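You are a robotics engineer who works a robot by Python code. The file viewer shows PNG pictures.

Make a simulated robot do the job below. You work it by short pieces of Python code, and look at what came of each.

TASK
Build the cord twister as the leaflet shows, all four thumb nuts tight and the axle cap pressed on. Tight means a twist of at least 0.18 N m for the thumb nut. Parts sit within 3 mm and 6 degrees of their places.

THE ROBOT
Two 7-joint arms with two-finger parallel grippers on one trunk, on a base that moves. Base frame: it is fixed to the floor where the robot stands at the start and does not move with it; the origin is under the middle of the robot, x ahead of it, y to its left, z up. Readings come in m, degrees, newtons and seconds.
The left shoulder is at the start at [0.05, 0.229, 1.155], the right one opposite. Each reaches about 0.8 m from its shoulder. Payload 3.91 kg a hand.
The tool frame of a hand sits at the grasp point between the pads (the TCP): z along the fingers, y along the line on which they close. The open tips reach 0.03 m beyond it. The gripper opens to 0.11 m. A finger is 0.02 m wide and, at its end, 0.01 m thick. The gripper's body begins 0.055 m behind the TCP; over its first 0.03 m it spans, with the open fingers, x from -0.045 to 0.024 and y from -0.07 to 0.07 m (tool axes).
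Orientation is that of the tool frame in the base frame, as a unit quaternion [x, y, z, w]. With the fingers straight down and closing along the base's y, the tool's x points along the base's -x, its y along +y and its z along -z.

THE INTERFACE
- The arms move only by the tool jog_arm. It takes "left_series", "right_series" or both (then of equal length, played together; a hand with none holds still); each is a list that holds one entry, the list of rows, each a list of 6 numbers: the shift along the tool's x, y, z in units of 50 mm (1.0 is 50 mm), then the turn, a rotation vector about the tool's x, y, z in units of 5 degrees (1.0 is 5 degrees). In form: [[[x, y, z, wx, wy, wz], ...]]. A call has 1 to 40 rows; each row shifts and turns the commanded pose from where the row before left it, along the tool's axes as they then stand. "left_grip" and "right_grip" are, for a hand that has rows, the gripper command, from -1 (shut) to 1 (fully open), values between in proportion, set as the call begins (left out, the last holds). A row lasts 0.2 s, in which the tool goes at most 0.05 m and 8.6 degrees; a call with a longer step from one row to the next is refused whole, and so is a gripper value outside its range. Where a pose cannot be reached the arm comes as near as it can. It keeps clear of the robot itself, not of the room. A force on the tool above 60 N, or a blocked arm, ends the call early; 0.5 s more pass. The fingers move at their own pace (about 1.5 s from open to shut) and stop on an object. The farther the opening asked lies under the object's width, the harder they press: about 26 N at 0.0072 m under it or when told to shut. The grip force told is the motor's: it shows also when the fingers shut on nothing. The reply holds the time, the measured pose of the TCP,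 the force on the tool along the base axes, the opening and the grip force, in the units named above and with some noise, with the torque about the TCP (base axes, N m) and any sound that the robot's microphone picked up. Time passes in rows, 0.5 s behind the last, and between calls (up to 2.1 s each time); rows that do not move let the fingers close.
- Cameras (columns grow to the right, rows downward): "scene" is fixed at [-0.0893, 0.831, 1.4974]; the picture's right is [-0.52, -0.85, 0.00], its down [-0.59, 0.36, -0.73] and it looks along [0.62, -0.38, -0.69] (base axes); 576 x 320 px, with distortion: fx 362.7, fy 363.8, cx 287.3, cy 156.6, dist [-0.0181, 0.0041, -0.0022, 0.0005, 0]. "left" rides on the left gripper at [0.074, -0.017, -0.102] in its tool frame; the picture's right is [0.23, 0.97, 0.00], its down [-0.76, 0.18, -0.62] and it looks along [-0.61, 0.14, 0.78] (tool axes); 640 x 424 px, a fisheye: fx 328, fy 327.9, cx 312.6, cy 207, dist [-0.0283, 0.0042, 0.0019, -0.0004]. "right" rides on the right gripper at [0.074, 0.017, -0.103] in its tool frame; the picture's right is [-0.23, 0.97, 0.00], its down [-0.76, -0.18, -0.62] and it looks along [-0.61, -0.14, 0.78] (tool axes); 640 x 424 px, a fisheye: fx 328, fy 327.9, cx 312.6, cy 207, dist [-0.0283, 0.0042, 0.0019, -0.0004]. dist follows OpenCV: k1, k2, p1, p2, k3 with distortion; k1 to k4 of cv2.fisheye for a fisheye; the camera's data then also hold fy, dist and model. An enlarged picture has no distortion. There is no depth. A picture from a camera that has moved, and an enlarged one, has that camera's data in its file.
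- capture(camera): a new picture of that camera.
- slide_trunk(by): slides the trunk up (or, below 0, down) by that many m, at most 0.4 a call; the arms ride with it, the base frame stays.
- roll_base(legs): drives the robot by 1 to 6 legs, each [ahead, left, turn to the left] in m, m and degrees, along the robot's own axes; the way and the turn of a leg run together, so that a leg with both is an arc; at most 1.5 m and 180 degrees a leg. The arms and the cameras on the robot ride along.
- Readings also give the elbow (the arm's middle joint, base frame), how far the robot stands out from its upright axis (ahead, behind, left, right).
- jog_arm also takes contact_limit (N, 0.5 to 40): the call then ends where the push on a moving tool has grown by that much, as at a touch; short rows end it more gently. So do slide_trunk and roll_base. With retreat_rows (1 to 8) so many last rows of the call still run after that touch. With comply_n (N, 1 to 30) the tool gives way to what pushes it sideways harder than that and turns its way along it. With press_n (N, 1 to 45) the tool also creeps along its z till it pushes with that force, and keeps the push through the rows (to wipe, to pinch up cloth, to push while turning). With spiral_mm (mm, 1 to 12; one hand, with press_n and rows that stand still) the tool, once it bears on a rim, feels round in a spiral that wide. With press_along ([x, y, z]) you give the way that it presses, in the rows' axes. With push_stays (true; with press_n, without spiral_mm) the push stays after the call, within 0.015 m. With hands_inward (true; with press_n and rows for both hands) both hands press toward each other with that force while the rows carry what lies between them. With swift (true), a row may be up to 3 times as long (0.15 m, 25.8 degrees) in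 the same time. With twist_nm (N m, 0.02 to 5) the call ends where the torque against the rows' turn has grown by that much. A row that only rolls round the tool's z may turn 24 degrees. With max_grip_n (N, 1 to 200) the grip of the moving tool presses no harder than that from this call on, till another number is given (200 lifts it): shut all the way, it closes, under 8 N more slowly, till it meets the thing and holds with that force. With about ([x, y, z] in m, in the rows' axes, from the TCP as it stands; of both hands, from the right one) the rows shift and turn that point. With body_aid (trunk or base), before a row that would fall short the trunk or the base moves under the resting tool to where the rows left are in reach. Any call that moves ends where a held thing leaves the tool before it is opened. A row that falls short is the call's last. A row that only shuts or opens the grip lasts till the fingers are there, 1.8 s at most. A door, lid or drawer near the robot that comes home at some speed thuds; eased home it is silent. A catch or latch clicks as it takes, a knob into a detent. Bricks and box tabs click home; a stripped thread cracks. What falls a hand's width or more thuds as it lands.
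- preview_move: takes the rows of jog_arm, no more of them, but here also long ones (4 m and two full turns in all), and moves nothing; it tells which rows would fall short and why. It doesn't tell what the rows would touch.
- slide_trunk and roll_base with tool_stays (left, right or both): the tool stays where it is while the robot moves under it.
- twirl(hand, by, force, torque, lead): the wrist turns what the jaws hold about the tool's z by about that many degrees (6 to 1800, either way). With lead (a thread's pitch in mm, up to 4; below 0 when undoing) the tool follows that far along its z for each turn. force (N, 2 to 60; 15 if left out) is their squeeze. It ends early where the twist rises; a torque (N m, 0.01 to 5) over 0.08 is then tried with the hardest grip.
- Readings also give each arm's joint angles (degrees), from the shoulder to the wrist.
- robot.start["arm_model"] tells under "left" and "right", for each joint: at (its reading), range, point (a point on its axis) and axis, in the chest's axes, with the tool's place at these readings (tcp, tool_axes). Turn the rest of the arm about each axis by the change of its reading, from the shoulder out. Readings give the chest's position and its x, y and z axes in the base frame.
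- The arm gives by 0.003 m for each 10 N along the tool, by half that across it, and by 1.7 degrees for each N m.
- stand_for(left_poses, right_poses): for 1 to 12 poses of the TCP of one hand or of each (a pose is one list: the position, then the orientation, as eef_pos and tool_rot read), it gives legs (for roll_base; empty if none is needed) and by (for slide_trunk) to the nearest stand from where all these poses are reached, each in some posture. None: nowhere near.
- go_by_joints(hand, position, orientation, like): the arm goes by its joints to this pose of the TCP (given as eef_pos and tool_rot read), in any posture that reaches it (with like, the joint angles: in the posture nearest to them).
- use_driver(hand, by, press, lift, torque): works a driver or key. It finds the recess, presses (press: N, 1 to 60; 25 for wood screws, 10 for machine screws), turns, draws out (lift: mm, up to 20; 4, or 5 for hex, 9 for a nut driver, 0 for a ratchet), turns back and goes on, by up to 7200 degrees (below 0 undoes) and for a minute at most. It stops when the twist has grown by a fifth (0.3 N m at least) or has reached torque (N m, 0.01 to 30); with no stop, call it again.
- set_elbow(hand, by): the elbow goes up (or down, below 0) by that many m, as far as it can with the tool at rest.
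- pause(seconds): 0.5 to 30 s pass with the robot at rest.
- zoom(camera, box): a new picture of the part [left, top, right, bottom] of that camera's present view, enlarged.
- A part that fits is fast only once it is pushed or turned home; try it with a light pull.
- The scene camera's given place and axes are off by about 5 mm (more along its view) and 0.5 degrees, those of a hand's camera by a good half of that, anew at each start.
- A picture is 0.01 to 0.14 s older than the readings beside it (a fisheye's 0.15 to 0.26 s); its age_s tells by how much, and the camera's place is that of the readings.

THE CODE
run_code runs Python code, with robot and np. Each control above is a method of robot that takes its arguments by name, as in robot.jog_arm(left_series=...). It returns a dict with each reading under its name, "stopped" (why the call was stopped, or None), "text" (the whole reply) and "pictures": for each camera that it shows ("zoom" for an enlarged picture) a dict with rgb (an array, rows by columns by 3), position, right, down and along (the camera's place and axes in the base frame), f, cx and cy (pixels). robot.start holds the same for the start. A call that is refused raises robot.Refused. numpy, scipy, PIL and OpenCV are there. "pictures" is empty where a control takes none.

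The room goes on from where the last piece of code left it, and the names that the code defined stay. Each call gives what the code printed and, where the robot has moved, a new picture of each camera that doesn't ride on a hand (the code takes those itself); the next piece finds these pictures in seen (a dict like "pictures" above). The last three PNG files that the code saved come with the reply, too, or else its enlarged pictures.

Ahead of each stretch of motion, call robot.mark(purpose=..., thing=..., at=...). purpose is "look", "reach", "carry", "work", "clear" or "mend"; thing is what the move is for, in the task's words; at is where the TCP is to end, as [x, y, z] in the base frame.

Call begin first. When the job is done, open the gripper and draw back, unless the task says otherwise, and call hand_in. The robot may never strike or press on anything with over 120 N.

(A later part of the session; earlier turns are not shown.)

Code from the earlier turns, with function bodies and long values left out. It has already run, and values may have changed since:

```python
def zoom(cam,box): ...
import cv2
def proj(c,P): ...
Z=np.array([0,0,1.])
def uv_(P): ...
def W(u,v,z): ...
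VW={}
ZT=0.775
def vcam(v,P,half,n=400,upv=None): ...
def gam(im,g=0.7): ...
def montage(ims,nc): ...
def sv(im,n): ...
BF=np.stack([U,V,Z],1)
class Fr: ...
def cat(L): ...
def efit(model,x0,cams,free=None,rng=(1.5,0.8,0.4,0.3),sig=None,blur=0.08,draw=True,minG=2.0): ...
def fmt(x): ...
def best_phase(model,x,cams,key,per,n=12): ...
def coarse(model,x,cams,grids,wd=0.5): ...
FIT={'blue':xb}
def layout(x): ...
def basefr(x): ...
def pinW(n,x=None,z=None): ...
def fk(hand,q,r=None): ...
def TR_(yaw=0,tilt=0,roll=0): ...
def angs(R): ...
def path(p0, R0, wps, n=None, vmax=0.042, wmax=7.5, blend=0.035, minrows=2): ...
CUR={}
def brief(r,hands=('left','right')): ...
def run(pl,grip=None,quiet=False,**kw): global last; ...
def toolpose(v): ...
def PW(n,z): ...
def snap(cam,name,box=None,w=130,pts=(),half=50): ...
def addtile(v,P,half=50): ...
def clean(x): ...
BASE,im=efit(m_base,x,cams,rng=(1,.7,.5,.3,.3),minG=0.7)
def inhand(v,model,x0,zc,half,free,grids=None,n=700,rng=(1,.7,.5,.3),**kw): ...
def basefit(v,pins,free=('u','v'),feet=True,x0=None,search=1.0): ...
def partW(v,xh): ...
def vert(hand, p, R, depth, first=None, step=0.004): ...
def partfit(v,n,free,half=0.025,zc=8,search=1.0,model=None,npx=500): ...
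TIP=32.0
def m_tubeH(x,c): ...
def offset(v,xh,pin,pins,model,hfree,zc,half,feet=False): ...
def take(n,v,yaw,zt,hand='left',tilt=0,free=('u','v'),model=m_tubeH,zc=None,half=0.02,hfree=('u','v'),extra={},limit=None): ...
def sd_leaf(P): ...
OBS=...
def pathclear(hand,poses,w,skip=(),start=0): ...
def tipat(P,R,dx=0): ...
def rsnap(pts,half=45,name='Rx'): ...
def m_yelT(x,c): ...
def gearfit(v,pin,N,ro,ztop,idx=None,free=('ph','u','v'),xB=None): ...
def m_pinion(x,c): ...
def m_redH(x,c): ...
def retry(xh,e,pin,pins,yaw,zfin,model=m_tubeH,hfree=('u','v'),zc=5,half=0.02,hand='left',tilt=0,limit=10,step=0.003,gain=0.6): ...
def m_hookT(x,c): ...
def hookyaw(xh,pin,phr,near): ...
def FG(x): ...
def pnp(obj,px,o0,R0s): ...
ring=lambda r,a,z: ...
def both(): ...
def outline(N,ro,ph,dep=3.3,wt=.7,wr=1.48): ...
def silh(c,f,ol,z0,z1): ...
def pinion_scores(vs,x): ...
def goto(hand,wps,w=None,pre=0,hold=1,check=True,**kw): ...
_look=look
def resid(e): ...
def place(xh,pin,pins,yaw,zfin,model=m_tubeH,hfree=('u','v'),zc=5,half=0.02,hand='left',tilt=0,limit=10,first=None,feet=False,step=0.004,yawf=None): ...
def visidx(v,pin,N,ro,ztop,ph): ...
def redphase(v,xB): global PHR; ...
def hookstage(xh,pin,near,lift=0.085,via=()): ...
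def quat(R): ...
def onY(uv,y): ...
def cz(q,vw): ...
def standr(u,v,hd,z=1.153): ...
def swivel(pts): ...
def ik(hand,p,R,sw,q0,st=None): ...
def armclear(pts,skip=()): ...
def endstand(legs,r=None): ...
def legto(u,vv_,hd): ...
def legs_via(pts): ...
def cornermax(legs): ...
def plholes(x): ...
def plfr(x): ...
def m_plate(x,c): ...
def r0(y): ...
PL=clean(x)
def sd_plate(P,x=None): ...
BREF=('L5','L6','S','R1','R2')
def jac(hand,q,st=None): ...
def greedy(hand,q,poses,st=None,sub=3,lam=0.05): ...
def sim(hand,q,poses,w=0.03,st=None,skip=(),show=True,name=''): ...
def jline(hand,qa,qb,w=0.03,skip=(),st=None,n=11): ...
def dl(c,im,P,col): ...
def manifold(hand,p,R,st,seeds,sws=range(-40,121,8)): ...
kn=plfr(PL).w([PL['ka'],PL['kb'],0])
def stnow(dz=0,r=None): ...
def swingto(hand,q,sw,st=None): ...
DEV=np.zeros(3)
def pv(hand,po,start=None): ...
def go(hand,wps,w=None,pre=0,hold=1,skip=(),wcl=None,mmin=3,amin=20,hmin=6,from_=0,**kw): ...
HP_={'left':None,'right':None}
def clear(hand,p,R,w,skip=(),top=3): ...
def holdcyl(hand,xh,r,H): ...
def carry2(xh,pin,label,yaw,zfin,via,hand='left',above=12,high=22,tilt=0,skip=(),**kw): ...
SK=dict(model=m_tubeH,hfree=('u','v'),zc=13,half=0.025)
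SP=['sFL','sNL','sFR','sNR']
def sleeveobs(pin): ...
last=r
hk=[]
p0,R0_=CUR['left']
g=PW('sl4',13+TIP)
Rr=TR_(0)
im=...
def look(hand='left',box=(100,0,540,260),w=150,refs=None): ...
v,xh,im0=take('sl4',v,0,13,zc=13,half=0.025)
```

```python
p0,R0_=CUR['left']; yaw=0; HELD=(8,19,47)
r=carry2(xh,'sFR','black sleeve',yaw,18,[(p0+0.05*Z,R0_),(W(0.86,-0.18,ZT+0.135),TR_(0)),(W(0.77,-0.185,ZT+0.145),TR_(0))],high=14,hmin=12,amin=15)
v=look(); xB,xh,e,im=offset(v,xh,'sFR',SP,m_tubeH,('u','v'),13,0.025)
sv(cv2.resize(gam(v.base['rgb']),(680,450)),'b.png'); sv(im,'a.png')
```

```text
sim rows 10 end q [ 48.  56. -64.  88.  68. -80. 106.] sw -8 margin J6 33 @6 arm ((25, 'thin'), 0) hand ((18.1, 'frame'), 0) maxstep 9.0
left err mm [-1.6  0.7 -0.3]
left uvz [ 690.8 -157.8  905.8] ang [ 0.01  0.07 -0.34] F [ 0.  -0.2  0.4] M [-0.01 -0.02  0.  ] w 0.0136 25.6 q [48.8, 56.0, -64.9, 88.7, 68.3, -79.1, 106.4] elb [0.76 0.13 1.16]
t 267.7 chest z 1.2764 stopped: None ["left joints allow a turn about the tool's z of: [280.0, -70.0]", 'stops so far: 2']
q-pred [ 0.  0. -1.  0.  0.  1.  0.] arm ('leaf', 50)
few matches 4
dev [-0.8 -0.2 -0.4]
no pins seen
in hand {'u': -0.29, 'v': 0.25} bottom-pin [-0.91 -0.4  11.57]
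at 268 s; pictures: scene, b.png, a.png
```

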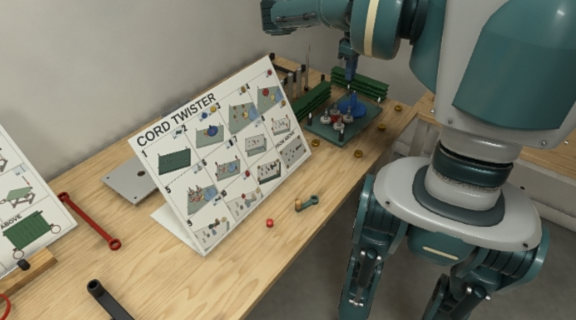

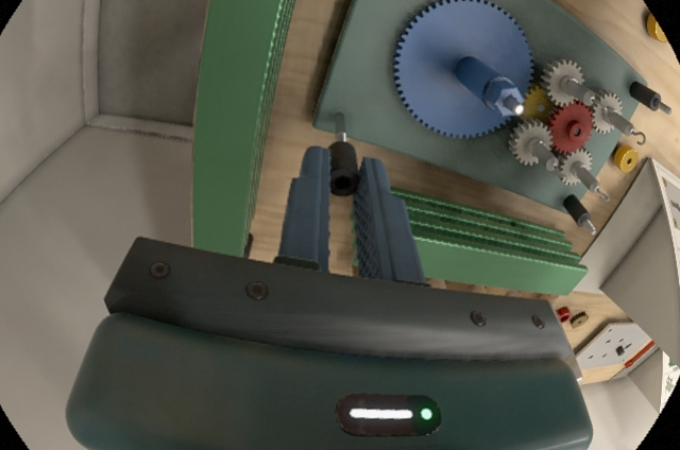

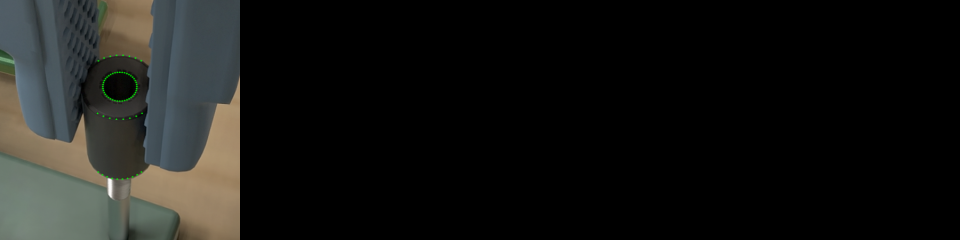

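```python
def m_feat(x,c):
    f=basefr(x); cp=c['position']; a,b,H=layout(x)[c['pin']]; at=(a,b); md=c['mode']
    if md=='top': L=[f.circ(cp,x['rt'],H,120,240,n=7,at=at),f.sil(cp,x['r'],H-(6 if c['pin']=='blue' else 10),H-2,n=5,at=at)]
    elif md=='low': L=[f.sil(cp,2.85,c.get('zl',20),c.get('zh',40),n=8,at=at)]+([f.circ(cp,2.8,x['zp'],-60,60,n=9,at=at)] if c.get('zl',20)<25 else [])
    return cat(L)
def pinloc(v,feats,search=2.0,free=('u','v','z0'),apply=True):
    cams=[]; x0=dict(clean(BASE),z0=0)
    for ft in feats:
        n,md=ft[:2]; H=layout(x0)[n][2]; ex=ft[2] if len(ft)>2 else {}
        zc=H-4 if md=='top' else (ex.get('zl',20)+ex.get('zh',40))/2-1; half=0.011 if md=='top' else 0.015
        P=pinW(n,x0,zc); addtile(v,P,30); c=vcam(v,P,half,260); c.update(pin=n,mode=md,**ex); cams.append(c)
    if search: g=np.linspace(-search,search,7); x0=dict(coarse(m_feat,x0,cams,dict(u=g,v=g,z0=g[::2]*0.7),0.3))
    x,im=efit(m_feat,x0,cams,free=free,rng=(.7,.5,.3,.25),minG=0.7,sig=dict(z0=2,yaw=0.3))
    d=np.array([x['u']-BASE['u'],x['v']-BASE['v'],x['z0']]); print('pinloc',d.round(2),round(x['_rms'],3))
    if apply: v.p=v.p-BF@d*1e-3; CUR[v.cam]=toolpose(v)
    return np.hstack(im)
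im=pinloc(v,[('sFR','low',dict(zh=42)),('blue','top'),('sFL','top')]); sv(im,'a.png')
xB,xh,e,im=offset(v,xh,'sFR',[],m_tubeH,('u','v'),13,0.025)
```

```text
pinloc [-0.16 -0.1   0.01] 0.057
no pins seen
in hand {'u': -0.29, 'v': 0.25} bottom-pin [-0.75 -0.3  11.56]
at 268 s; pictures: a.png
```

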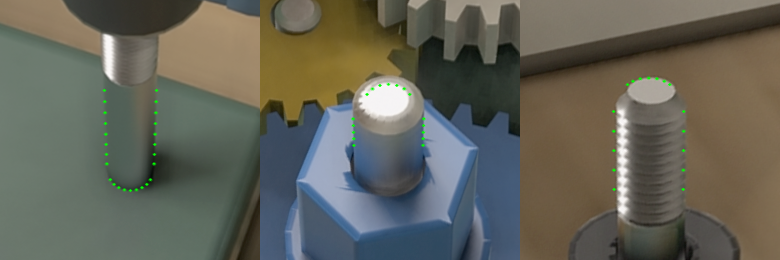

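```python
PINLOC=None
def look(hand='left',box=(100,0,540,260),w=150,refs=None):
    global DEV
    old=CUR[hand][0].copy()
    if refs is None:
        b=uv_(CUR[hand][0]); refs=BREF if b[0]>0.86 and b[1]>0.2 else ('L5','L11','R1','R2') if b[0]>0.78 and b[1]<-0.1 else ('L0','L1','R1','R2','L5')
    v=_look(hand,box,w,refs)
    if PINLOC:
        v.pim=pinloc(v,PINLOC(v) if callable(PINLOC) else PINLOC); DEV=CUR[hand][0]-old
    return v
PINLOC=lambda v: ([('sFR','low',dict(zh=42))] if toolpose(v)[0][2]-ZT>0.1 else [])+[('blue','top'),('sFL','top')]
v,xh,e=place(xh,'sFR',[],yaw,16.5,step=0.004,limit=8,first=(xB,e),**SK)
```

```text
few matches 9
dev [-0.8 -0.3 -0.1]
pinloc [-0.01 -0.15 -0.04] 0.031
no pins seen
in hand {'u': -0.27, 'v': 0.24} bottom-pin [-1.02 -0.37  2.95]
left err mm [ 1.2  0.4 32. ]
left uvz [ 693.1 -158.3  881.5] ang [-0.1  -0.22 -0.04] F [0.3 0.8 1.4] M [ 0.    0.03 -0.02] w 0.0135 26.0 q [47.1, 54.2, -65.4, 85.5, 66.6, -76.9, 105.5] elb [0.75 0.13 1.15]
t 270.6 chest z 1.2762 stopped: stopped in row 7 (left hand): the force on the tool changed by as much as was asked; the commanded pose now lies on the row's line, as far along as the tool got ["left joints allow a turn about the tool's z of: [280.0, -70.0]", 'stops so far: 2', "stopped in row 7 (left hand): the force on the tool changed by as much as was asked; the commanded pose now lies on the row's line, as far along as the tool got"]
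few matches 13
dev [ 0.7 -0.6  0.6]
pinloc [ 1.66  1.3  -1.48] 0.031
no pins seen
in hand {'u': -0.22, 'v': 0.18} bottom-pin [  0.06  -1.81 -10.57]
bottom above bench 50.54
at 271 s; pictures: scene, a.png
```

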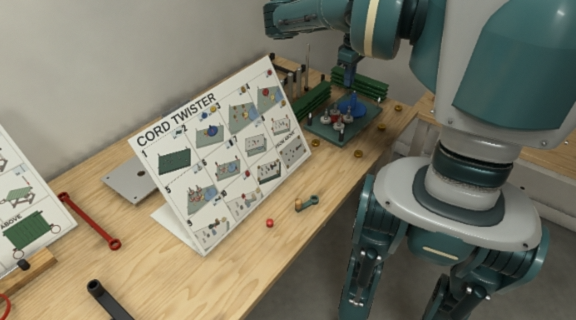

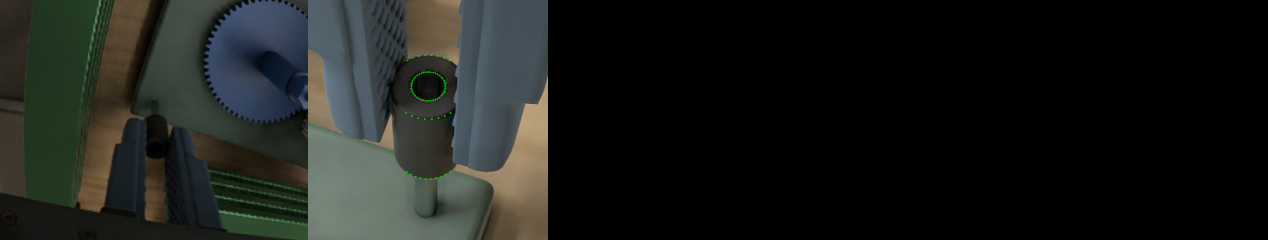

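```python
PINLOC=[('sFR','low',dict(zh=34)),('blue','top'),('sFL','top')]
v=look(); xh2,im=inhand(v,m_tubeH,xh,13,0.025,['u','v','ta','tb'],n=450,rng=(.6,.4,.3)); print(fmt(xh2))
xB,xh,e,im_=offset(v,xh,'sFR',[],m_tubeH,('u','v'),13,0.025); print(angs(CUR['left'][1]))
sv(np.hstack([v.pim,cv2.resize(im,(260,260))]),'a.png')
```

```text
few matches 10
dev [ 1.7  1.3 -1.5]
pinloc [ 1.5   0.84 -1.18] 0.071
{'u': -0.19, 'v': 0.31, 'r': 7.36, 'H': 26.0, 'rh': 3.3, 'z0': -45.29, 'ta': 0.3, 'tb': -0.08, '_hand': 1.0, '_rms': 0.05}
no pins seen
in hand {'u': -0.22, 'v': 0.18} bottom-pin [  0.22  -1.34 -10.86]
[-0.06 -0.38 -0.1 ]
at 271 s; pictures: a.png
```

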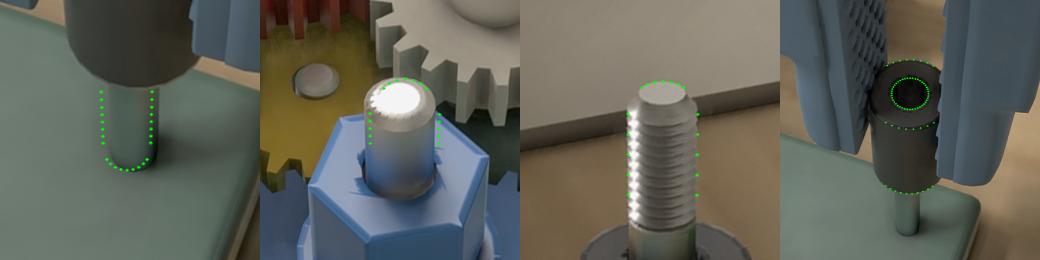

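```python
def scenebase(pins=('sNL','sNR','blue','sFL')):
    S_=snap('scene','Sx',pts=[pinW(n,z=55) for n in pins],half=48)
    x,ims=basefit(S_,list(pins),('u','v','yaw'),feet=False,search=1.5); return S_,x,np.hstack(ims)
S_,xs,im=scenebase(); x0_,ims=basefit(VW['S'],['sNL','sNR','blue','sFL'],('u','v','yaw'),feet=False,search=1.5)
PINLOC=None; v=look(); print(uv_(CUR['left'][0])*1e3)
im2=pinloc(v,[('sFR','low',dict(zh=34))],search=1.5,free=('u','v'),apply=False)
im3=pinloc(v,[('blue','top')],search=1.5,free=('u','v'),apply=False)
im4=pinloc(v,[('sFL','top')],search=1.5,free=('u','v'),apply=False)
sv(im,'a.png'); sv(np.hstack([im2,im3,im4]),'b.png')
```

```text
base {'u': np.float64(0.04), 'v': np.float64(-0.21), 'yaw': np.float64(0.02)} 0.07
base {'u': np.float64(0.03), 'v': np.float64(0.04), 'yaw': np.float64(-0.06)} 0.051
few matches 10
dev [ 1.5  0.8 -1.2]
[ 693.7707 -158.8742  882.0624]
pinloc [ 0.55 -0.34  1.05] 0.034
pinloc [ 0.83 -0.07  0.35] 0.019
pinloc [ 0.91 -0.57 -0.35] 0.024
at 271 s; pictures: a.png, b.png
```

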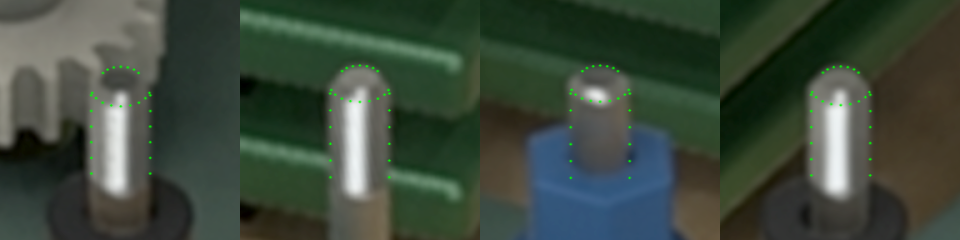

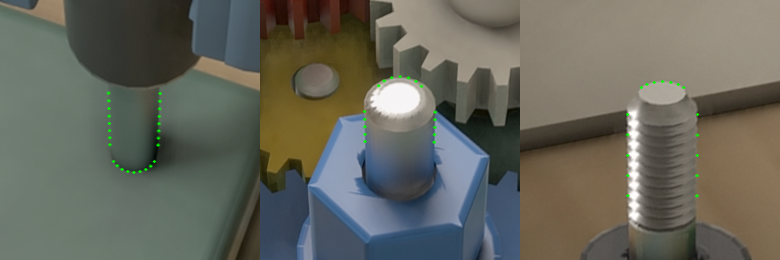

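```python
p0,R0_=CUR['left']; pl=vert('left',p0+W(-0.0004,0,-0.002),TR_(0),0.0305,step=0.004)
r=run(pl,contact_limit=12)
v=look(); im2=pinloc(v,[('blue','top'),('sFL','top')],search=1.2,free=('u','v'),apply=False)
xh,im=inhand(v,m_tubeH,xh,13,0.025,['u','v'],n=450,rng=(.6,.4,.3)); print((uv_(partW(v,xh)[0])*1e3-[0,0,ZT*1e3]).round(2))
sv(np.hstack([cv2.resize(gam(v.base['rgb']),(680,450)),im]),'a.png')
```

```text
left err mm [-2.1  1.1  2. ]
left uvz [ 691.2 -157.7  851.6] ang [0.01 0.34 0.07] F [-0.   1.   6.6] M [ 0.05 -0.04  0.  ] w 0.0135 25.7 q [44.7, 51.7, -65.8, 80.8, 65.7, -73.3, 103.6] elb [0.74 0.12 1.13]
t 272.8 chest z 1.2767 stopped: None ["left joints allow a turn about the tool's z of: [280.0, -70.0]", 'stops so far: 2']
few matches 8
dev [-1.6  0.8  1.8]
pinloc [-0.62  0.07  0.28] 0.029
[ 691.15 -157.74   18.37]
at 273 s; pictures: scene, a.png
```

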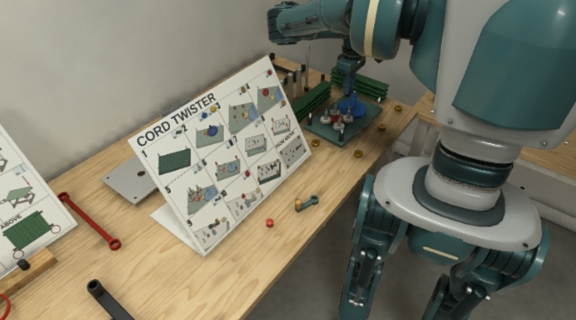

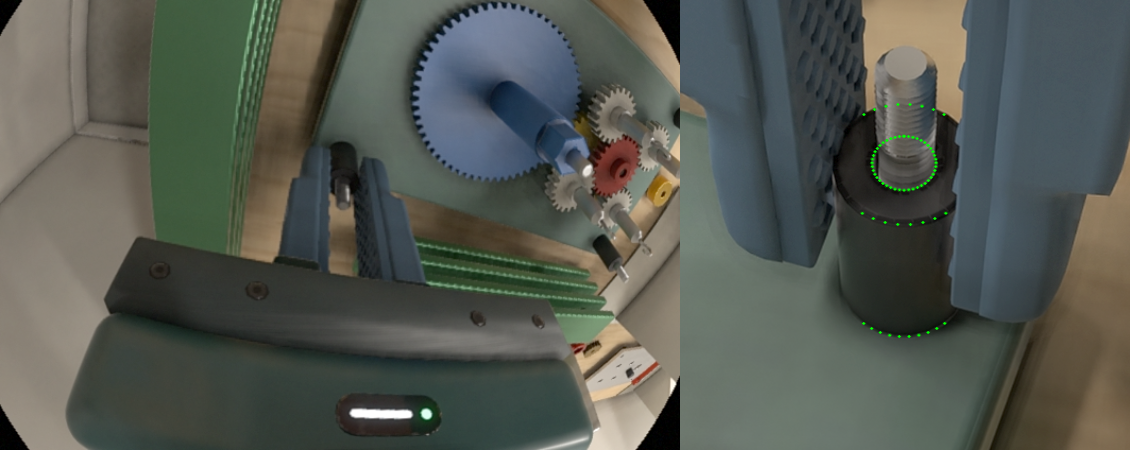

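```python
HP_['left']=None; sleeveobs('sFR'); p0,R0_=CUR['left']; Rr=TR_(0,-3); g=tipat(PW('sl3',13),Rr)[0]
robot.mark(purpose='reach',thing='black sleeve',at=g.tolist())
wps=[(p0+0.066*Z,R0_),(W(0.77,-0.19,ZT+0.135),Rr),(g+0.072*Z,Rr),(g+0.022*Z,Rr)]
sim('left',last['left_joint angles'],path(p0,R0_,wps+[(g,Rr)],blend=0.025),0.027,skip=('sl3','baseplate'))
r=go('left',wps,w=0.027,pre=2,skip=('sl3','baseplate'),blend=0.025,hmin=4,mmin=12)
v=look(); x,im=partfit(v,'sl3',['u','v'],half=0.025,zc=13); sv(np.hstack([cv2.resize(gam(v.base['rgb']),(755,500)),im]),'a.png')
```

```text
rows 9 end q [ 55.  36. -64.  31.  69. -68.  70.] sw -12 margin J4 29 @8 arm ((38, 'leaf'), 0) hand ((5.8, 'sFR'), 0) maxstep 14.0
sim rows 9 end q [ 56.  40. -64.  38.  68. -71.  73.] sw -12 margin J6 34 @3 arm ((38, 'leaf'), 0) hand ((5.8, 'sFR'), 0) maxstep 13.0
left err mm [-0.9  1.8 -1.6]
left uvz [ 822.8 -208.2  853.1] ang [ 0.14 -2.83  0.15] F [0.7 0.1 0. ] M [-0.   -0.01  0.  ] w 0.0269 0.0 q [54.6, 39.7, -60.9, 39.0, 66.4, -71.7, 73.3] elb [0.71 0.06 1.14]
t 276.0 chest z 1.276 stopped: None ["left joints allow a turn about the tool's z of: [240.0, -100.0]", 'stops so far: 2']
q-pred [-1. -0.  3.  1. -2. -1.  0.] arm ('thin', 53)
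loc 262 corr [ 0.21  0.65  0.17  0.07 -0.03  0.  ] tool [ 824.51 -209.04  853.06] [ 0.01 -2.94  0.19]
dev [ 0.8  1.  -1.6]
sl3 {'u': np.float64(-0.22), 'v': np.float64(0.28)} 0.043
at 276 s; pictures: scene, a.png
```

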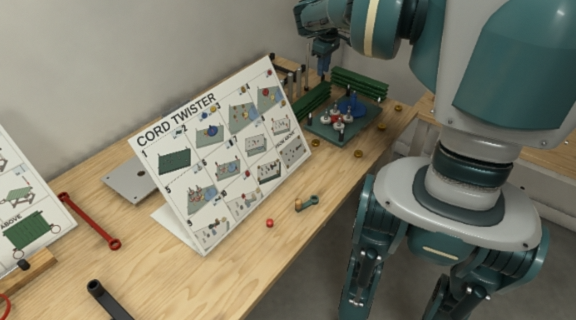

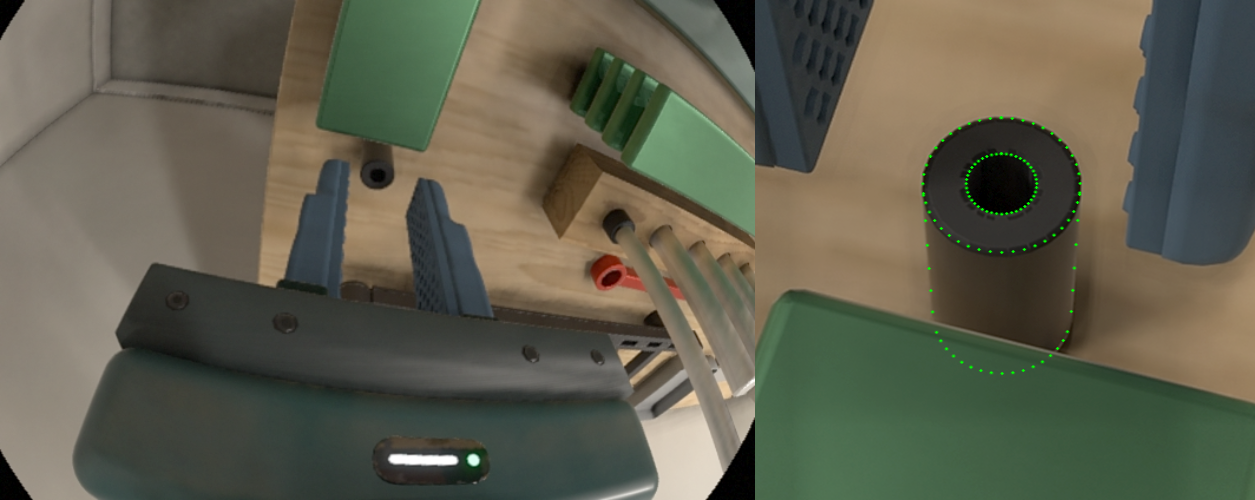

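```python
brief(last); print('sl3' in OBS, HP_['left'] is None, PINLOC)
dv=DEV.copy(); v=look(); DEV=dv; x,im=partfit(v,'sl3',['u','v'],half=0.025,zc=13); sv(np.hstack([cv2.resize(gam(v.base['rgb']),(755,500)),im]),'a.png')
```

```text
left uvz [ 822.8 -208.2  853.1] ang [ 0.14 -2.83  0.15] F [0.7 0.1 0. ] M [-0.   -0.01  0.  ] w 0.0269 0.0 q [54.6, 39.7, -60.9, 39.0, 66.4, -71.7, 73.3] elb [0.71 0.06 1.14]
right uvz [ 228.8 -206.1 1234.9] ang [-88.08  -0.32  -0.07] F [0.1 0.1 0.2] M [0.01 0.01 0.03] w 0.0296 0.1 q [108.0, 34.8, -84.1, 105.7, -71.4, 101.2, -95.2] elb [-0.06 -0.17  1.36]
t 276.0 chest z 1.276 stopped: None ["left joints allow a turn about the tool's z of: [240.0, -100.0]", 'stops so far: 2']
True True None
loc 265 corr [ 0.2   0.67  0.18  0.07 -0.04  0.  ] tool [ 824.52 -209.03  853.07] [ 0.   -2.94  0.18]
dev [0. 0. 0.]
sl3 {'u': np.float64(-0.21), 'v': np.float64(0.28)} 0.05
at 276 s; pictures: a.png
```

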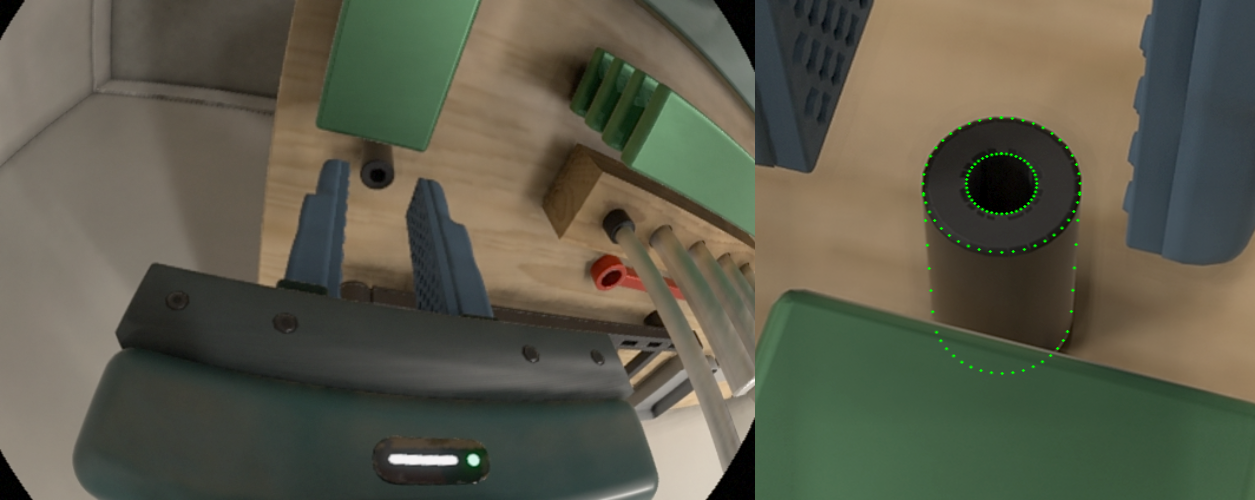

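```python
v,xh,im0=take('sl3',v,0,13,tilt=-3,zc=13,half=0.025); del OBS['sl3']; holdcyl('left',xh,7.4,26)
sv(np.hstack([cv2.resize(gam(v.base['rgb']),(680,450)),im0]),'a.png')
```

```text
sl3 {'u': np.float64(-0.21), 'v': np.float64(0.28)} 0.05
F [-0.7, -0.1, 0.7] None
left uvz [ 822.5 -208.   831.2] ang [ 0.03 -2.94  0.13] F [0.5 0.1 0.4] M [-0.01  0.   -0.03] w 0.0138 26.2 q [54.2, 36.2, -60.6, 32.0, 66.2, -68.7, 70.1] elb [0.7  0.04 1.13]
t 278.0 chest z 1.276 stopped: None ["left joints allow a turn about the tool's z of: [240.0, -100.0]", 'stops so far: 2']
loc 224 corr [-0.4  -0.77 -0.57  0.06 -0.04 -0.03] tool [ 824.3  -209.75  830.09] [ 0.01 -3.01  0.08]
dev [ 0.3 -0.6 -1.6]
expected in hand [ -1.37  -0.04 -42.37]
{'u': -1.43, 'v': 0.18, 'r': 7.36, 'H': 26.0, 'rh': 3.3, 'z0': -42.37, 'ta': -0.08, 'tb': 3.01, '_hand': 1.0, '_rms': 0.04}
at 278 s; pictures: scene, a.png
```

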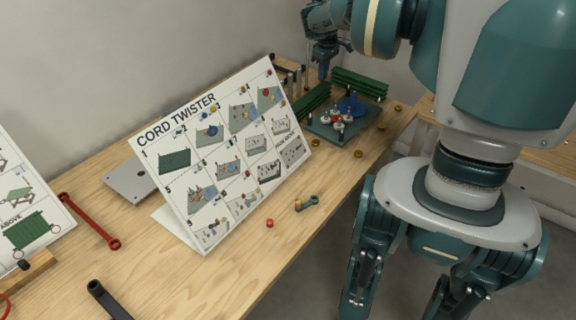

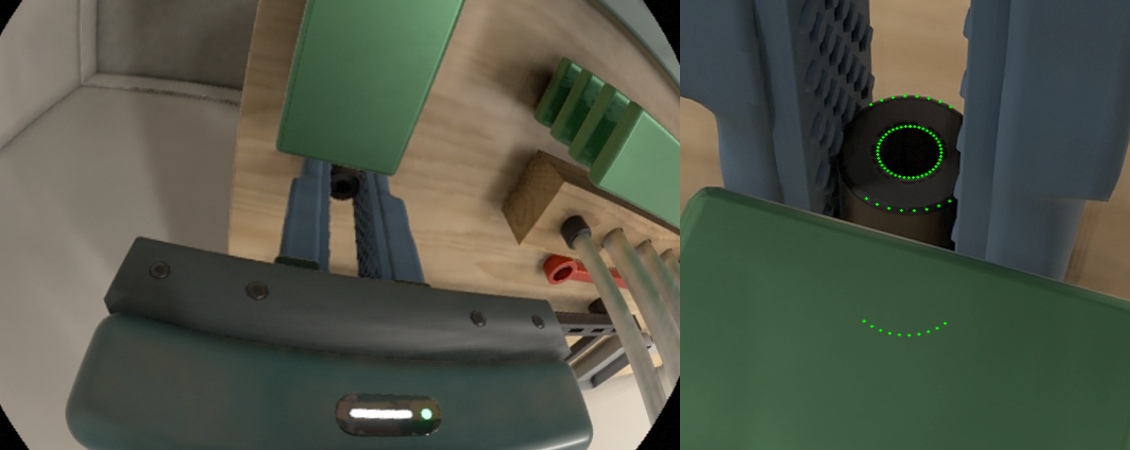

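```python
p0,R0_=CUR['left']; yaw=-15; TL=-3.0; HELD=(8,16,44)
r=carry2(xh,'sNR','black sleeve',yaw,18,[(p0+0.1*Z,R0_),(W(0.70,-0.185,ZT+0.148),TR_(-7,TL))],high=16,tilt=TL,hmin=10,amin=15)
v=look(); xB,xh,e,im=offset(v,xh,'sNR',SP,m_tubeH,('u','v'),13,0.025)
im2=pinloc(v,[('sNR','low',dict(zh=42))],search=0,free=('u','v'),apply=False)
sv(cv2.resize(gam(v.base['rgb']),(680,450)),'b.png'); sv(np.hstack([im[:,:240],cv2.resize(im2,(240,240))]),'a.png')
```

```text
sim rows 11 end q [ 46.  47. -67. 101.  57. -87. 112.] sw -16 margin J6 27 @8 arm ((41, 'leaf'), 10) hand ((19.7, 'slatB'), 0) maxstep 11.0
left err mm [-0.6  0.7  0.6]
left uvz [ 574.7 -150.   903.8] ang [-14.77  -2.97  -0.19] F [-0.1 -0.2  0.1] M [-0.03  0.01  0.02] w 0.0138 25.8 q [47.5, 47.4, -68.4, 101.7, 57.9, -85.6, 112.5] elb [0.73 0.1  1.13]
t 280.8 chest z 1.277 stopped: None ["left joints allow a turn about the tool's z of: [290.0, -110.0]", 'stops so far: 2']
q-pred [ 1.  1. -2.  0.  1.  1.  1.] arm ('leaf', 45)
loc 514 corr [ 0.06  0.75  0.21  0.04 -0.01  0.04] tool [ 575.11 -150.9   903.  ] [-14.85  -3.    -0.09]
dev [-0.3 -0.2 -0.2]
['sFL'] base {'u': np.float64(0.03), 'v': np.float64(-0.03)} 0.02
in hand {'u': -1.48, 'v': 0.2} bottom-pin [-0.35 -0.18 11.79]
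pinloc [-0.15 -0.07  0.  ] 0.011
at 281 s; pictures: scene, b.png, a.png
```

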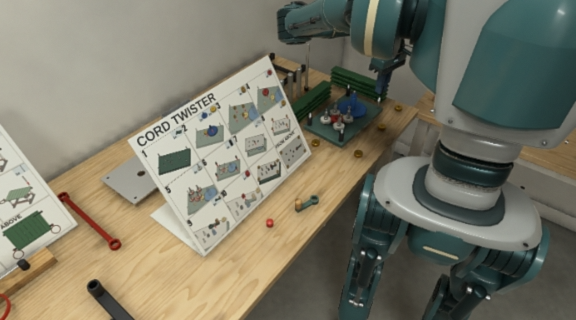

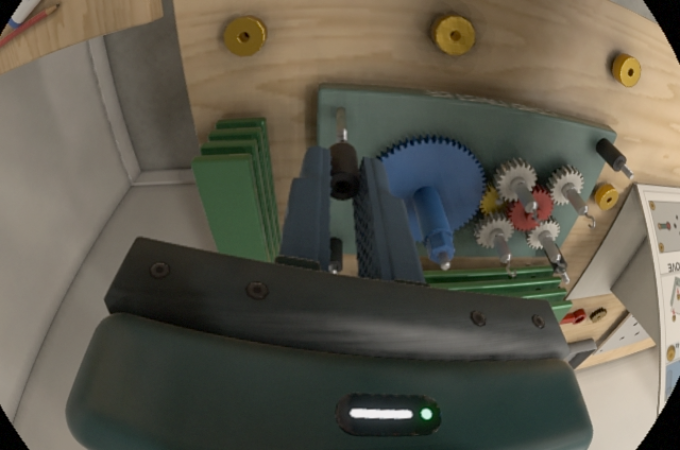

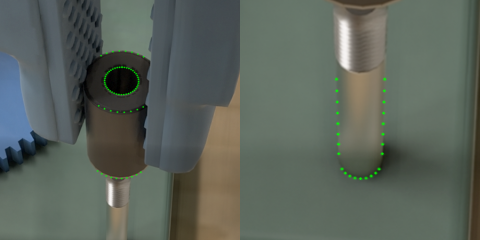

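```python
v.name='L12'; VW['L12']=v
for n in ('n2','n3','n4'): addtile(v,PW(n,8),40)
p0,R0_=CUR['left']; qe,mg,ac,hc=sim('left',last['left_joint angles'],path(p0,R0_,[(p0-0.056*Z,R0_)],vmax=0.02),0.014,skip=('sNR','baseplate')); assert ac>15 and mg>10
v,xh,e=place(xh,'sNR',[],yaw,16.5,step=0.004,limit=10,first=(xB,e),tilt=TL,**SK)
```

```text
rows 5 end q [ 44.  44. -71.  94.  54. -79. 111.] sw -14 margin J6 30 @0 arm ((39, 'leaf'), 3) hand ((26.0, 'slatB'), 3) maxstep 3.0
loc 477 corr [-0.7   0.72 -1.26  0.    0.07 -0.03] tool [ 574.51 -151.41  894.2 ] [-14.94  -2.92  -0.11]
dev [-0.7 -0.5 -0. ]
no pins seen
in hand {'u': -1.48, 'v': 0.2} bottom-pin [-0.98 -0.74  2.99]
left err mm [-0.4  0.1  3. ]
left uvz [ 574.5 -151.   849.6] ang [-14.77  -2.97  -0.19] F [-0.7 -0.1  2.7] M [ 0.04 -0.01  0.02] w 0.0138 26.4 q [44.5, 44.6, -71.8, 94.7, 54.4, -78.7, 111.0] elb [0.72 0.1  1.11]
t 284.7 chest z 1.2752 stopped: None ["left joints allow a turn about the tool's z of: [290.0, -110.0]", 'stops so far: 2']
loc 306 corr [ 0.08  0.05 -0.38  0.06  0.04 -0.  ] tool [ 575.33 -150.98  848.45] [-14.86  -3.01  -0.02]
dev [0.5 0.2 1.9]
no pins seen
in hand {'u': -1.65, 'v': 0.16} bottom-pin [ -0.25  -0.26 -42.77]
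bottom above bench 18.34
at 285 s; pictures: scene, a.png
```

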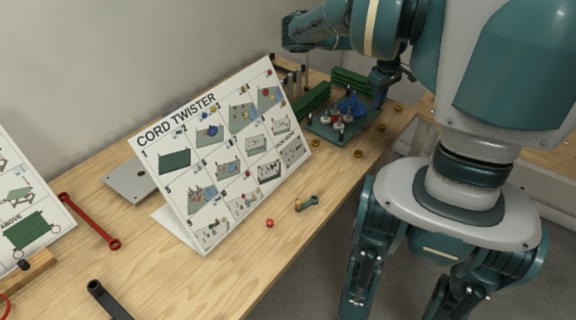

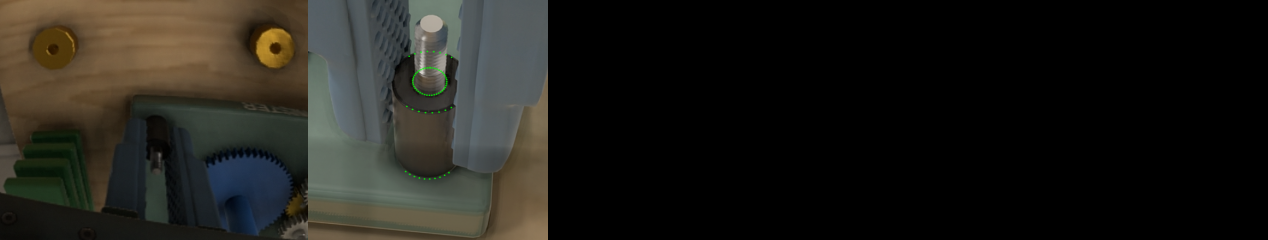

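```python
HP_['left']=None; sleeveobs('sNR'); p0,R0_=CUR['left']; qn=np.array(last['left_joint angles'])
YP=PL['yaw']-90; Rk=TR_(YP); gk=tipat(kn+0.0018*Z,Rk)[0]; print(uv_(gk)*1e3,YP)
d=0.105; pk=gk+(d+0.025)*Z
cands={}
for nm,via in dict(a=[(W(0.66,0.0,ZT+0.30),TR_(20)),(W(0.80,0.22,ZT+0.37),TR_(60)),(W(0.93,0.42,ZT+0.30),Rk)],
                   b=[(W(0.70,-0.05,ZT+0.27),TR_(10)),(W(0.90,0.08,ZT+0.27),TR_(50)),(W(0.95,0.40,ZT+0.23),Rk)],
                   c=[(W(0.62,0.05,ZT+0.34),TR_(30)),(W(0.75,0.35,ZT+0.40),TR_(80)),(W(0.92,0.45,ZT+0.33),Rk)]).items():
    po=path(p0,R0_,[(p0+0.05*Z,R0_)]+via+[(pk,Rk)],blend=0.05); cands[nm]=[(p0+0.05*Z,R0_)]+via+[(pk,Rk)]
    qe,*_=sim('left',qn,po,0.03,name=nm,skip=('baseplate','sNR'))
    print([a[0].round(0).astype(int).tolist() for a in greedy('left',qn,po)[::4]])
```

```text
[951.0192 457.4444 838.4886] 90.90753208584374
a rows 25 end q [  87.  132. -116.   64.  106.  -66.   96.] sw 26 margin J2 1 @16 arm ((40, 'leaf'), 0) hand ((18.5, 'slatB'), 0) maxstep 11.0
[[45, 45, -71, 96, 55, -80, 111], [48, 64, -62, 120, 69, -90, 128], [51, 98, -52, 134, 93, -86, 138], [59, 135, -66, 131, 107, -78, 125], [65, 146, -81, 112, 108, -77, 113], [72, 140, -97, 81, 107, -74, 106], [87, 132, -116, 64, 106, -66, 96]]
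b rows 24 end q [  73.  127. -122.   64.  125.  -56.   91.] sw 46 margin J2 18 @20 arm ((40, 'leaf'), 0) hand ((18.5, 'slatB'), 0) maxstep 7.0
[[45, 45, -71, 96, 55, -80, 111], [49, 65, -61, 114, 70, -89, 120], [49, 92, -55, 116, 89, -84, 121], [47, 108, -65, 99, 100, -72, 117], [50, 124, -87, 94, 112, -59, 112], [60, 129, -108, 77, 122, -57, 102]]
c rows 28 end q [  96.  135. -111.   64.   93.  -73.   97.] sw 12 margin J2 -19 @17 arm ((40, 'leaf'), 0) hand ((18.5, 'slatB'), 0) maxstep 13.0
[[45, 45, -71, 96, 55, -80, 111], [47, 62, -62, 122, 67, -91, 132], [53, 90, -49, 143, 93, -92, 154], [68, 139, -60, 148, 111, -83, 138], [75, 165, -71, 132, 110, -91, 120], [77, 155, -83, 100, 101, -89, 110], [87, 140, -100, 73, 95, -79, 100]]
at 285 s; pictures: none, as the robot has not moved
```

```python
def platepts(xp):
    f=plfr(xp); A=np.linspace(-72,72,19); B=np.linspace(-164,74,31); P=np.array([[a,b,-5] for a in A for b in B]); return f.w(P)
Ppl=(platepts(PL)-gk)@Rk*1e3
YF=BASE['yaw']-90; Rf=TR_(YF); kf=basefr(BASE).w([PL['ka'],PL['kb'],49]); gf=tipat(kf+0.0018*Z,Rf)[0]; print(uv_(gf)*1e3,YF)
SKP=('plate','baseplate','red','yel','blue','hFL','hFR','hNL','hNR','sFL','sFR','sNL','sNR')
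for nm,via in dict(b=[(W(0.70,-0.05,ZT+0.27),TR_(10)),(W(0.90,0.08,ZT+0.27),TR_(50)),(W(0.95,0.40,ZT+0.23),Rk)],
                   d=[(W(0.70,-0.08,ZT+0.275),TR_(10)),(W(0.93,0.03,ZT+0.27),TR_(45)),(W(0.96,0.40,ZT+0.22),Rk)],
                   e=[(W(0.70,-0.08,ZT+0.275),TR_(10)),(W(0.90,0.02,ZT+0.26),TR_(45)),(W(0.96,0.22,ZT+0.19),TR_(70))]).items():
    HP_['left']=None
    cands[nm]=[(p0+0.05*Z,R0_)]+via+[(pk,Rk)]; po=path(p0,R0_,cands[nm],blend=0.06)
    qe,*_=sim('left',qn,po[3:],0.03,name=nm,skip=('baseplate','sNR'))
    qg,*_=sim('left',qe,path(gk+0.025*Z,Rk,[(gk,Rk)],vmax=0.012),0.03,stnow(-d),name='  down',skip=('plate',))
    HP_['left']=Ppl
    cv_=[(W(0.96,0.30,ZT+0.235),TR_(55)),(W(0.92,0.08,ZT+0.30),TR_(-10)),(W(0.74,-0.03,ZT+0.30),TR_(-70)),(gf+0.13*Z,Rf),(gf+0.05*Z,Rf)]
    po=path(gk+d*Z,Rk,cv_,blend=0.06); qc,*_=sim('left',qg,po,0.015,name='  carry',skip=SKP)
    sim('left',qc,path(gf+0.05*Z,Rf,[(gf,Rf)],vmax=0.02),0.015,name='  set',skip=SKP)
HP_['left']=None
```

```text
[639.873  -53.4849 870.5039] -93.71414039609252
b rows 21 end q [  73.  127. -122.   64.  125.  -56.   91.] sw 46 margin J2 18 @17 arm ((53, 'leaf'), 0) hand ((39.1, 'blue'), 0) maxstep 16.0
  down rows 5 end q [  77.  125. -127.   61.  125.  -54.   90.] sw 47 margin J3 20 @4 arm ((27, 'leaf'), 4) hand ((89.1, 'bin'), 4) maxstep 2.0
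  carry rows 29 end q [ 47.  71. -73. 117.  67. -74.  30.] sw 3 margin J3 21 @0 arm ((78, 'leaf'), 28) hand ((-1.8, 'leaf'), 16) maxstep 6.0
  set rows 5 end q [ 43.  68. -76. 111.  62. -69.  29.] sw 4 margin J4 28 @0 arm ((54, 'leaf'), 4) hand ((19.5, 'slatA'), 2) maxstep 2.0
d rows 23 end q [  70.  126. -123.   64.  128.  -55.   89.] sw 49 margin J2 21 @20 arm ((50, 'leaf'), 0) hand ((37.0, 'blue'), 0) maxstep 13.0
  down rows 5 end q [  75.  124. -128.   61.  129.  -53.   88.] sw 50 margin J3 19 @4 arm ((30, 'leaf'), 4) hand ((89.1, 'bin'), 4) maxstep 2.0
  carry rows 29 end q [ 44.  71. -70. 117.  66. -75.  29.] sw 1 margin J3 20 @0 arm ((75, 'leaf'), 28) hand ((-1.8, 'leaf'), 16) maxstep 7.0
  set rows 5 end q [ 40.  67. -72. 111.  61. -70.  29.] sw 3 margin J4 28 @0 arm ((51, 'leaf'), 4) hand ((19.5, 'slatA'), 2) maxstep 2.0
e rows 22 end q [  64.  124. -125.   64.  137.  -52.   86.] sw 57 margin J3 22 @21 arm ((52, 'leaf'), 0) hand ((40.1, 'blue'), 0) maxstep 14.0
  down rows 5 end q [  69.  121. -130.   61.  138.  -50.   85.] sw 58 margin J3 17 @4 arm ((37, 'leaf'), 4) hand ((89.1, 'bin'), 4) maxstep 2.0
  carry rows 29 end q [ 36.  70. -61. 117.  65. -78.  28.] sw -2 margin J3 18 @0 arm ((66, 'leaf'), 28) hand ((-1.8, 'leaf'), 16) maxstep 7.0
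  set rows 5 end q [ 32.  66. -63. 111.  60. -73.  27.] sw -1 margin J4 28 @0 arm ((43, 'leaf'), 4) hand ((19.5, 'slatA'), 2) maxstep 2.0
at 285 s; pictures: none, as the robot has not moved
```

```python
robot.mark(purpose='reach',thing='top plate',at=gk.tolist())
r=go('left',cands['e'],w=0.032,pre=2,hold=0,skip=('baseplate',),blend=0.06,hmin=5,mmin=15)
print('lowered',armclear(fk('left',last['left_joint angles'],stnow(-d))[2],('wall',)),swivel(fk('left',last['left_joint angles'])[2]))
v=look(box=(60,0,580,280))
def platefit(v,x0,feats,free=('u','v','yaw'),half=0.09,n=1200,at=(0,-20),rng=(1.2,.8,.5,.35),hand=False):
    f=plfr(x0); c=vcam(v,f.w([at[0],at[1],0]),half,n); c['feat']=list(feats)
    x,im=efit(m_plate,x0,[c],free=free,rng=rng); print('plate',{k:round(float(x[k]-x0.get(k,0)),2) for k in free},round(x['_rms'],3)); return x,im[0]
x,im=platefit(v,PL,['hFL','hFR','hNL','hNR','knob','sFL','sNL'],half=0.10,at=(0,10))
sv(cv2.resize(gam(v.base['rgb']),(960,636)),'a.png'); sv(im,'b.png')
```

```text
sim rows 25 end q [  64.  124. -125.   64.  137.  -52.   86.] sw 57 margin J3 22 @24 arm ((40, 'leaf'), 0) hand ((8.1, 'sNR'), 0) maxstep 6.0
left err mm [-2.4  1.7  0.9]
left uvz [948.6 459.2 969.4] ang [91.    0.03 -0.16] F [0.1 0.2 0.3] M [ 0.01 -0.04  0.02] w 0.0325 0.0 q [65.3, 124.2, -125.0, 64.1, 135.8, -51.4, 86.2] elb [0.7  0.43 1.34]
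t 291.0 chest z 1.2766 stopped: None ["left joints allow a turn about the tool's z of: [260.0, -100.0]", 'stops so far: 2']
q-pred [ 1.  1. -0.  0. -1.  0.  0.] arm ('leaf', 136)
lowered ('leaf', 51) 55.95683510282209
loc 1557 corr [ 2.47 -1.57  0.   -0.22 -0.06 -0.19] tool [951.09 455.72 967.96] [90.75  0.15 -0.13]
dev [ 0.1 -1.7 -0.5]
plate {'u': -0.0, 'v': -0.08, 'yaw': -0.02} 0.092
at 291 s; pictures: scene, a.png, b.png
```

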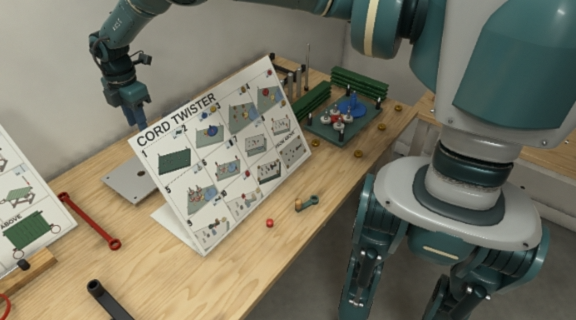

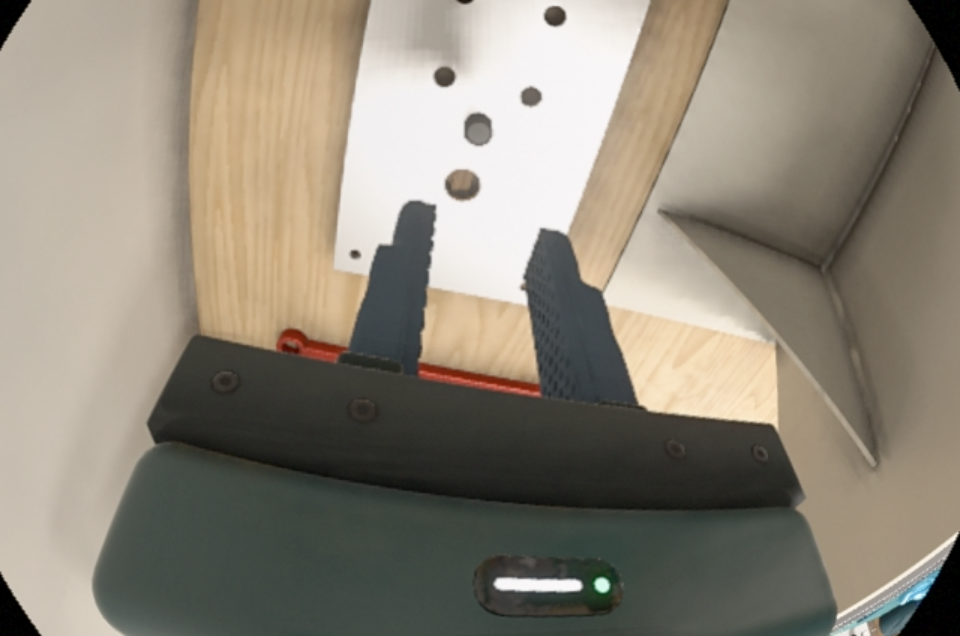

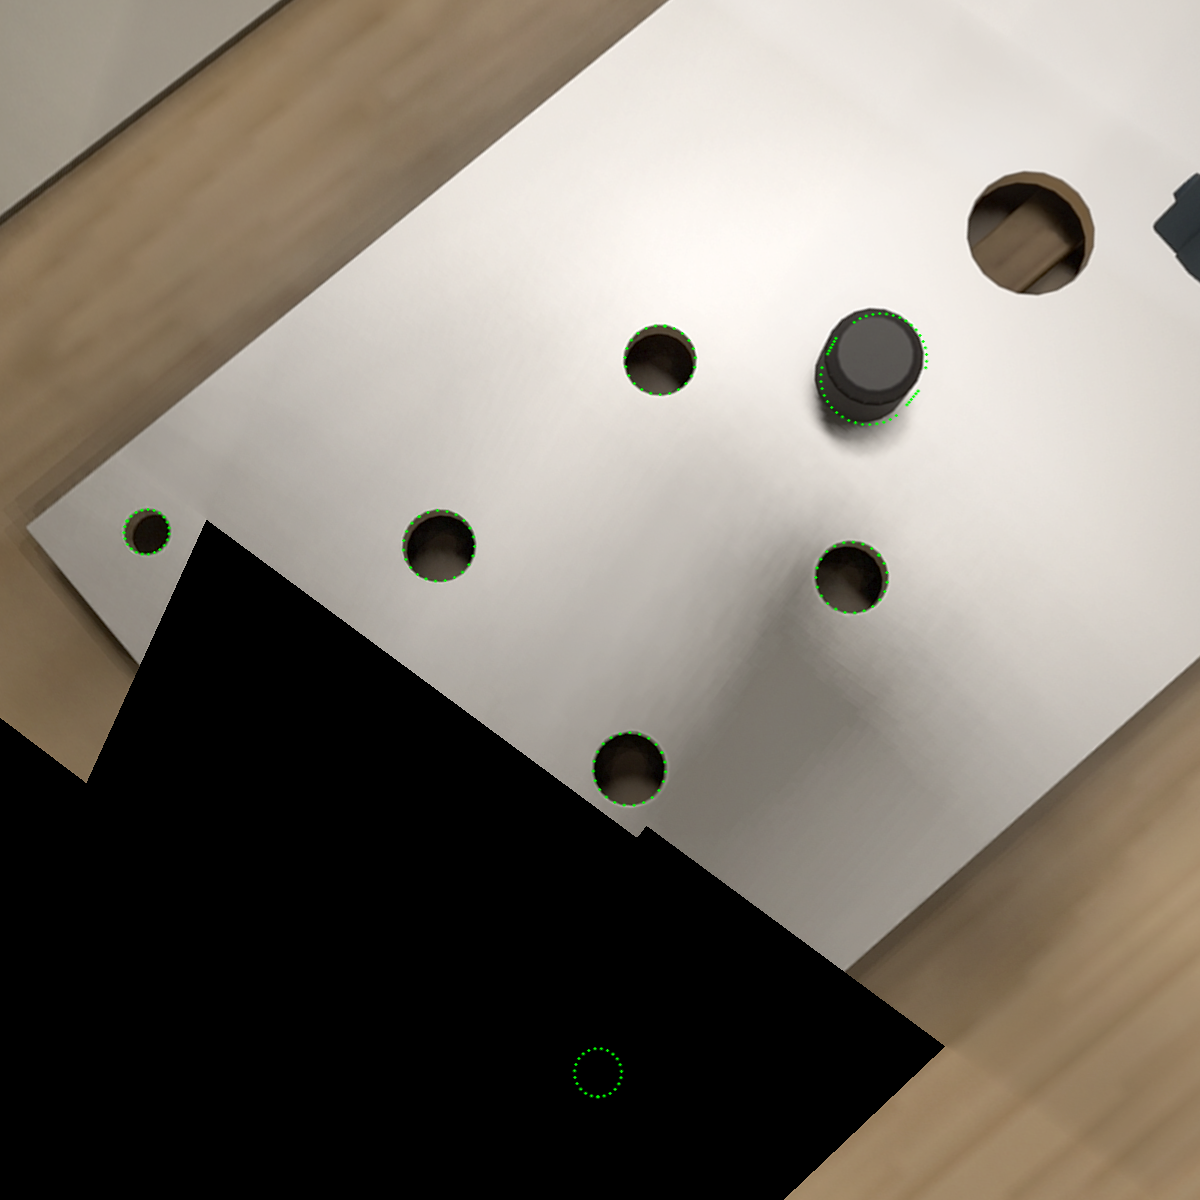

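```python
def m_knob(x,c):
    f=plfr(x); cp=c['position']; at=(x['ka'],x['kb'])
    return cat([f.sil(cp,x['rk'],x['zk']+1.5,x['Hk']-2,n=8,at=at),f.circ(cp,x['rk'],x['zk'],-70,70,at=at),f.circ(cp,x['rk'],x['Hk']-x['ck'],110,250,at=at),f.circ(cp,x['rt'],x['Hk'],at=at)])
addtile(v,kn,30); cs=[vcam(vw,kn+0.007*Z,0.018,500) for vw in (VW['L5'],v)]
x0=dict(PL,ka=0.,zk=0.5,ck=1.3,rt=6.1,Hk=15.)
x,im=efit(m_knob,x0,cs,free=('ka','kb','rk','zk','Hk','ck','rt'),rng=(1,.7,.5,.3,.25),minG=0.8); print(fmt(x)); sv(np.hstack(im),'a.png')
```

```text
{'u': 950.96, 'v': 408.41, 'z0': 16.98, 'yaw': 180.91, 'h': 24.45, 'db': 87.17, 'sa': 58.1, 'sl': 60.1, 'sr': 150.2, 'rhh': 5.96, 'rb': 10.73, 'rs': 3.79, 'mg': 13.97, 'ka': 0.05, 'kb': -47.96, 'rk': 7.89, 'Hk': 16.03, 't': 5.0, 'zk': 1.88, 'ck': 1.45, 'rt': 6.0, '_rms': 0.03}
at 291 s; pictures: a.png
```

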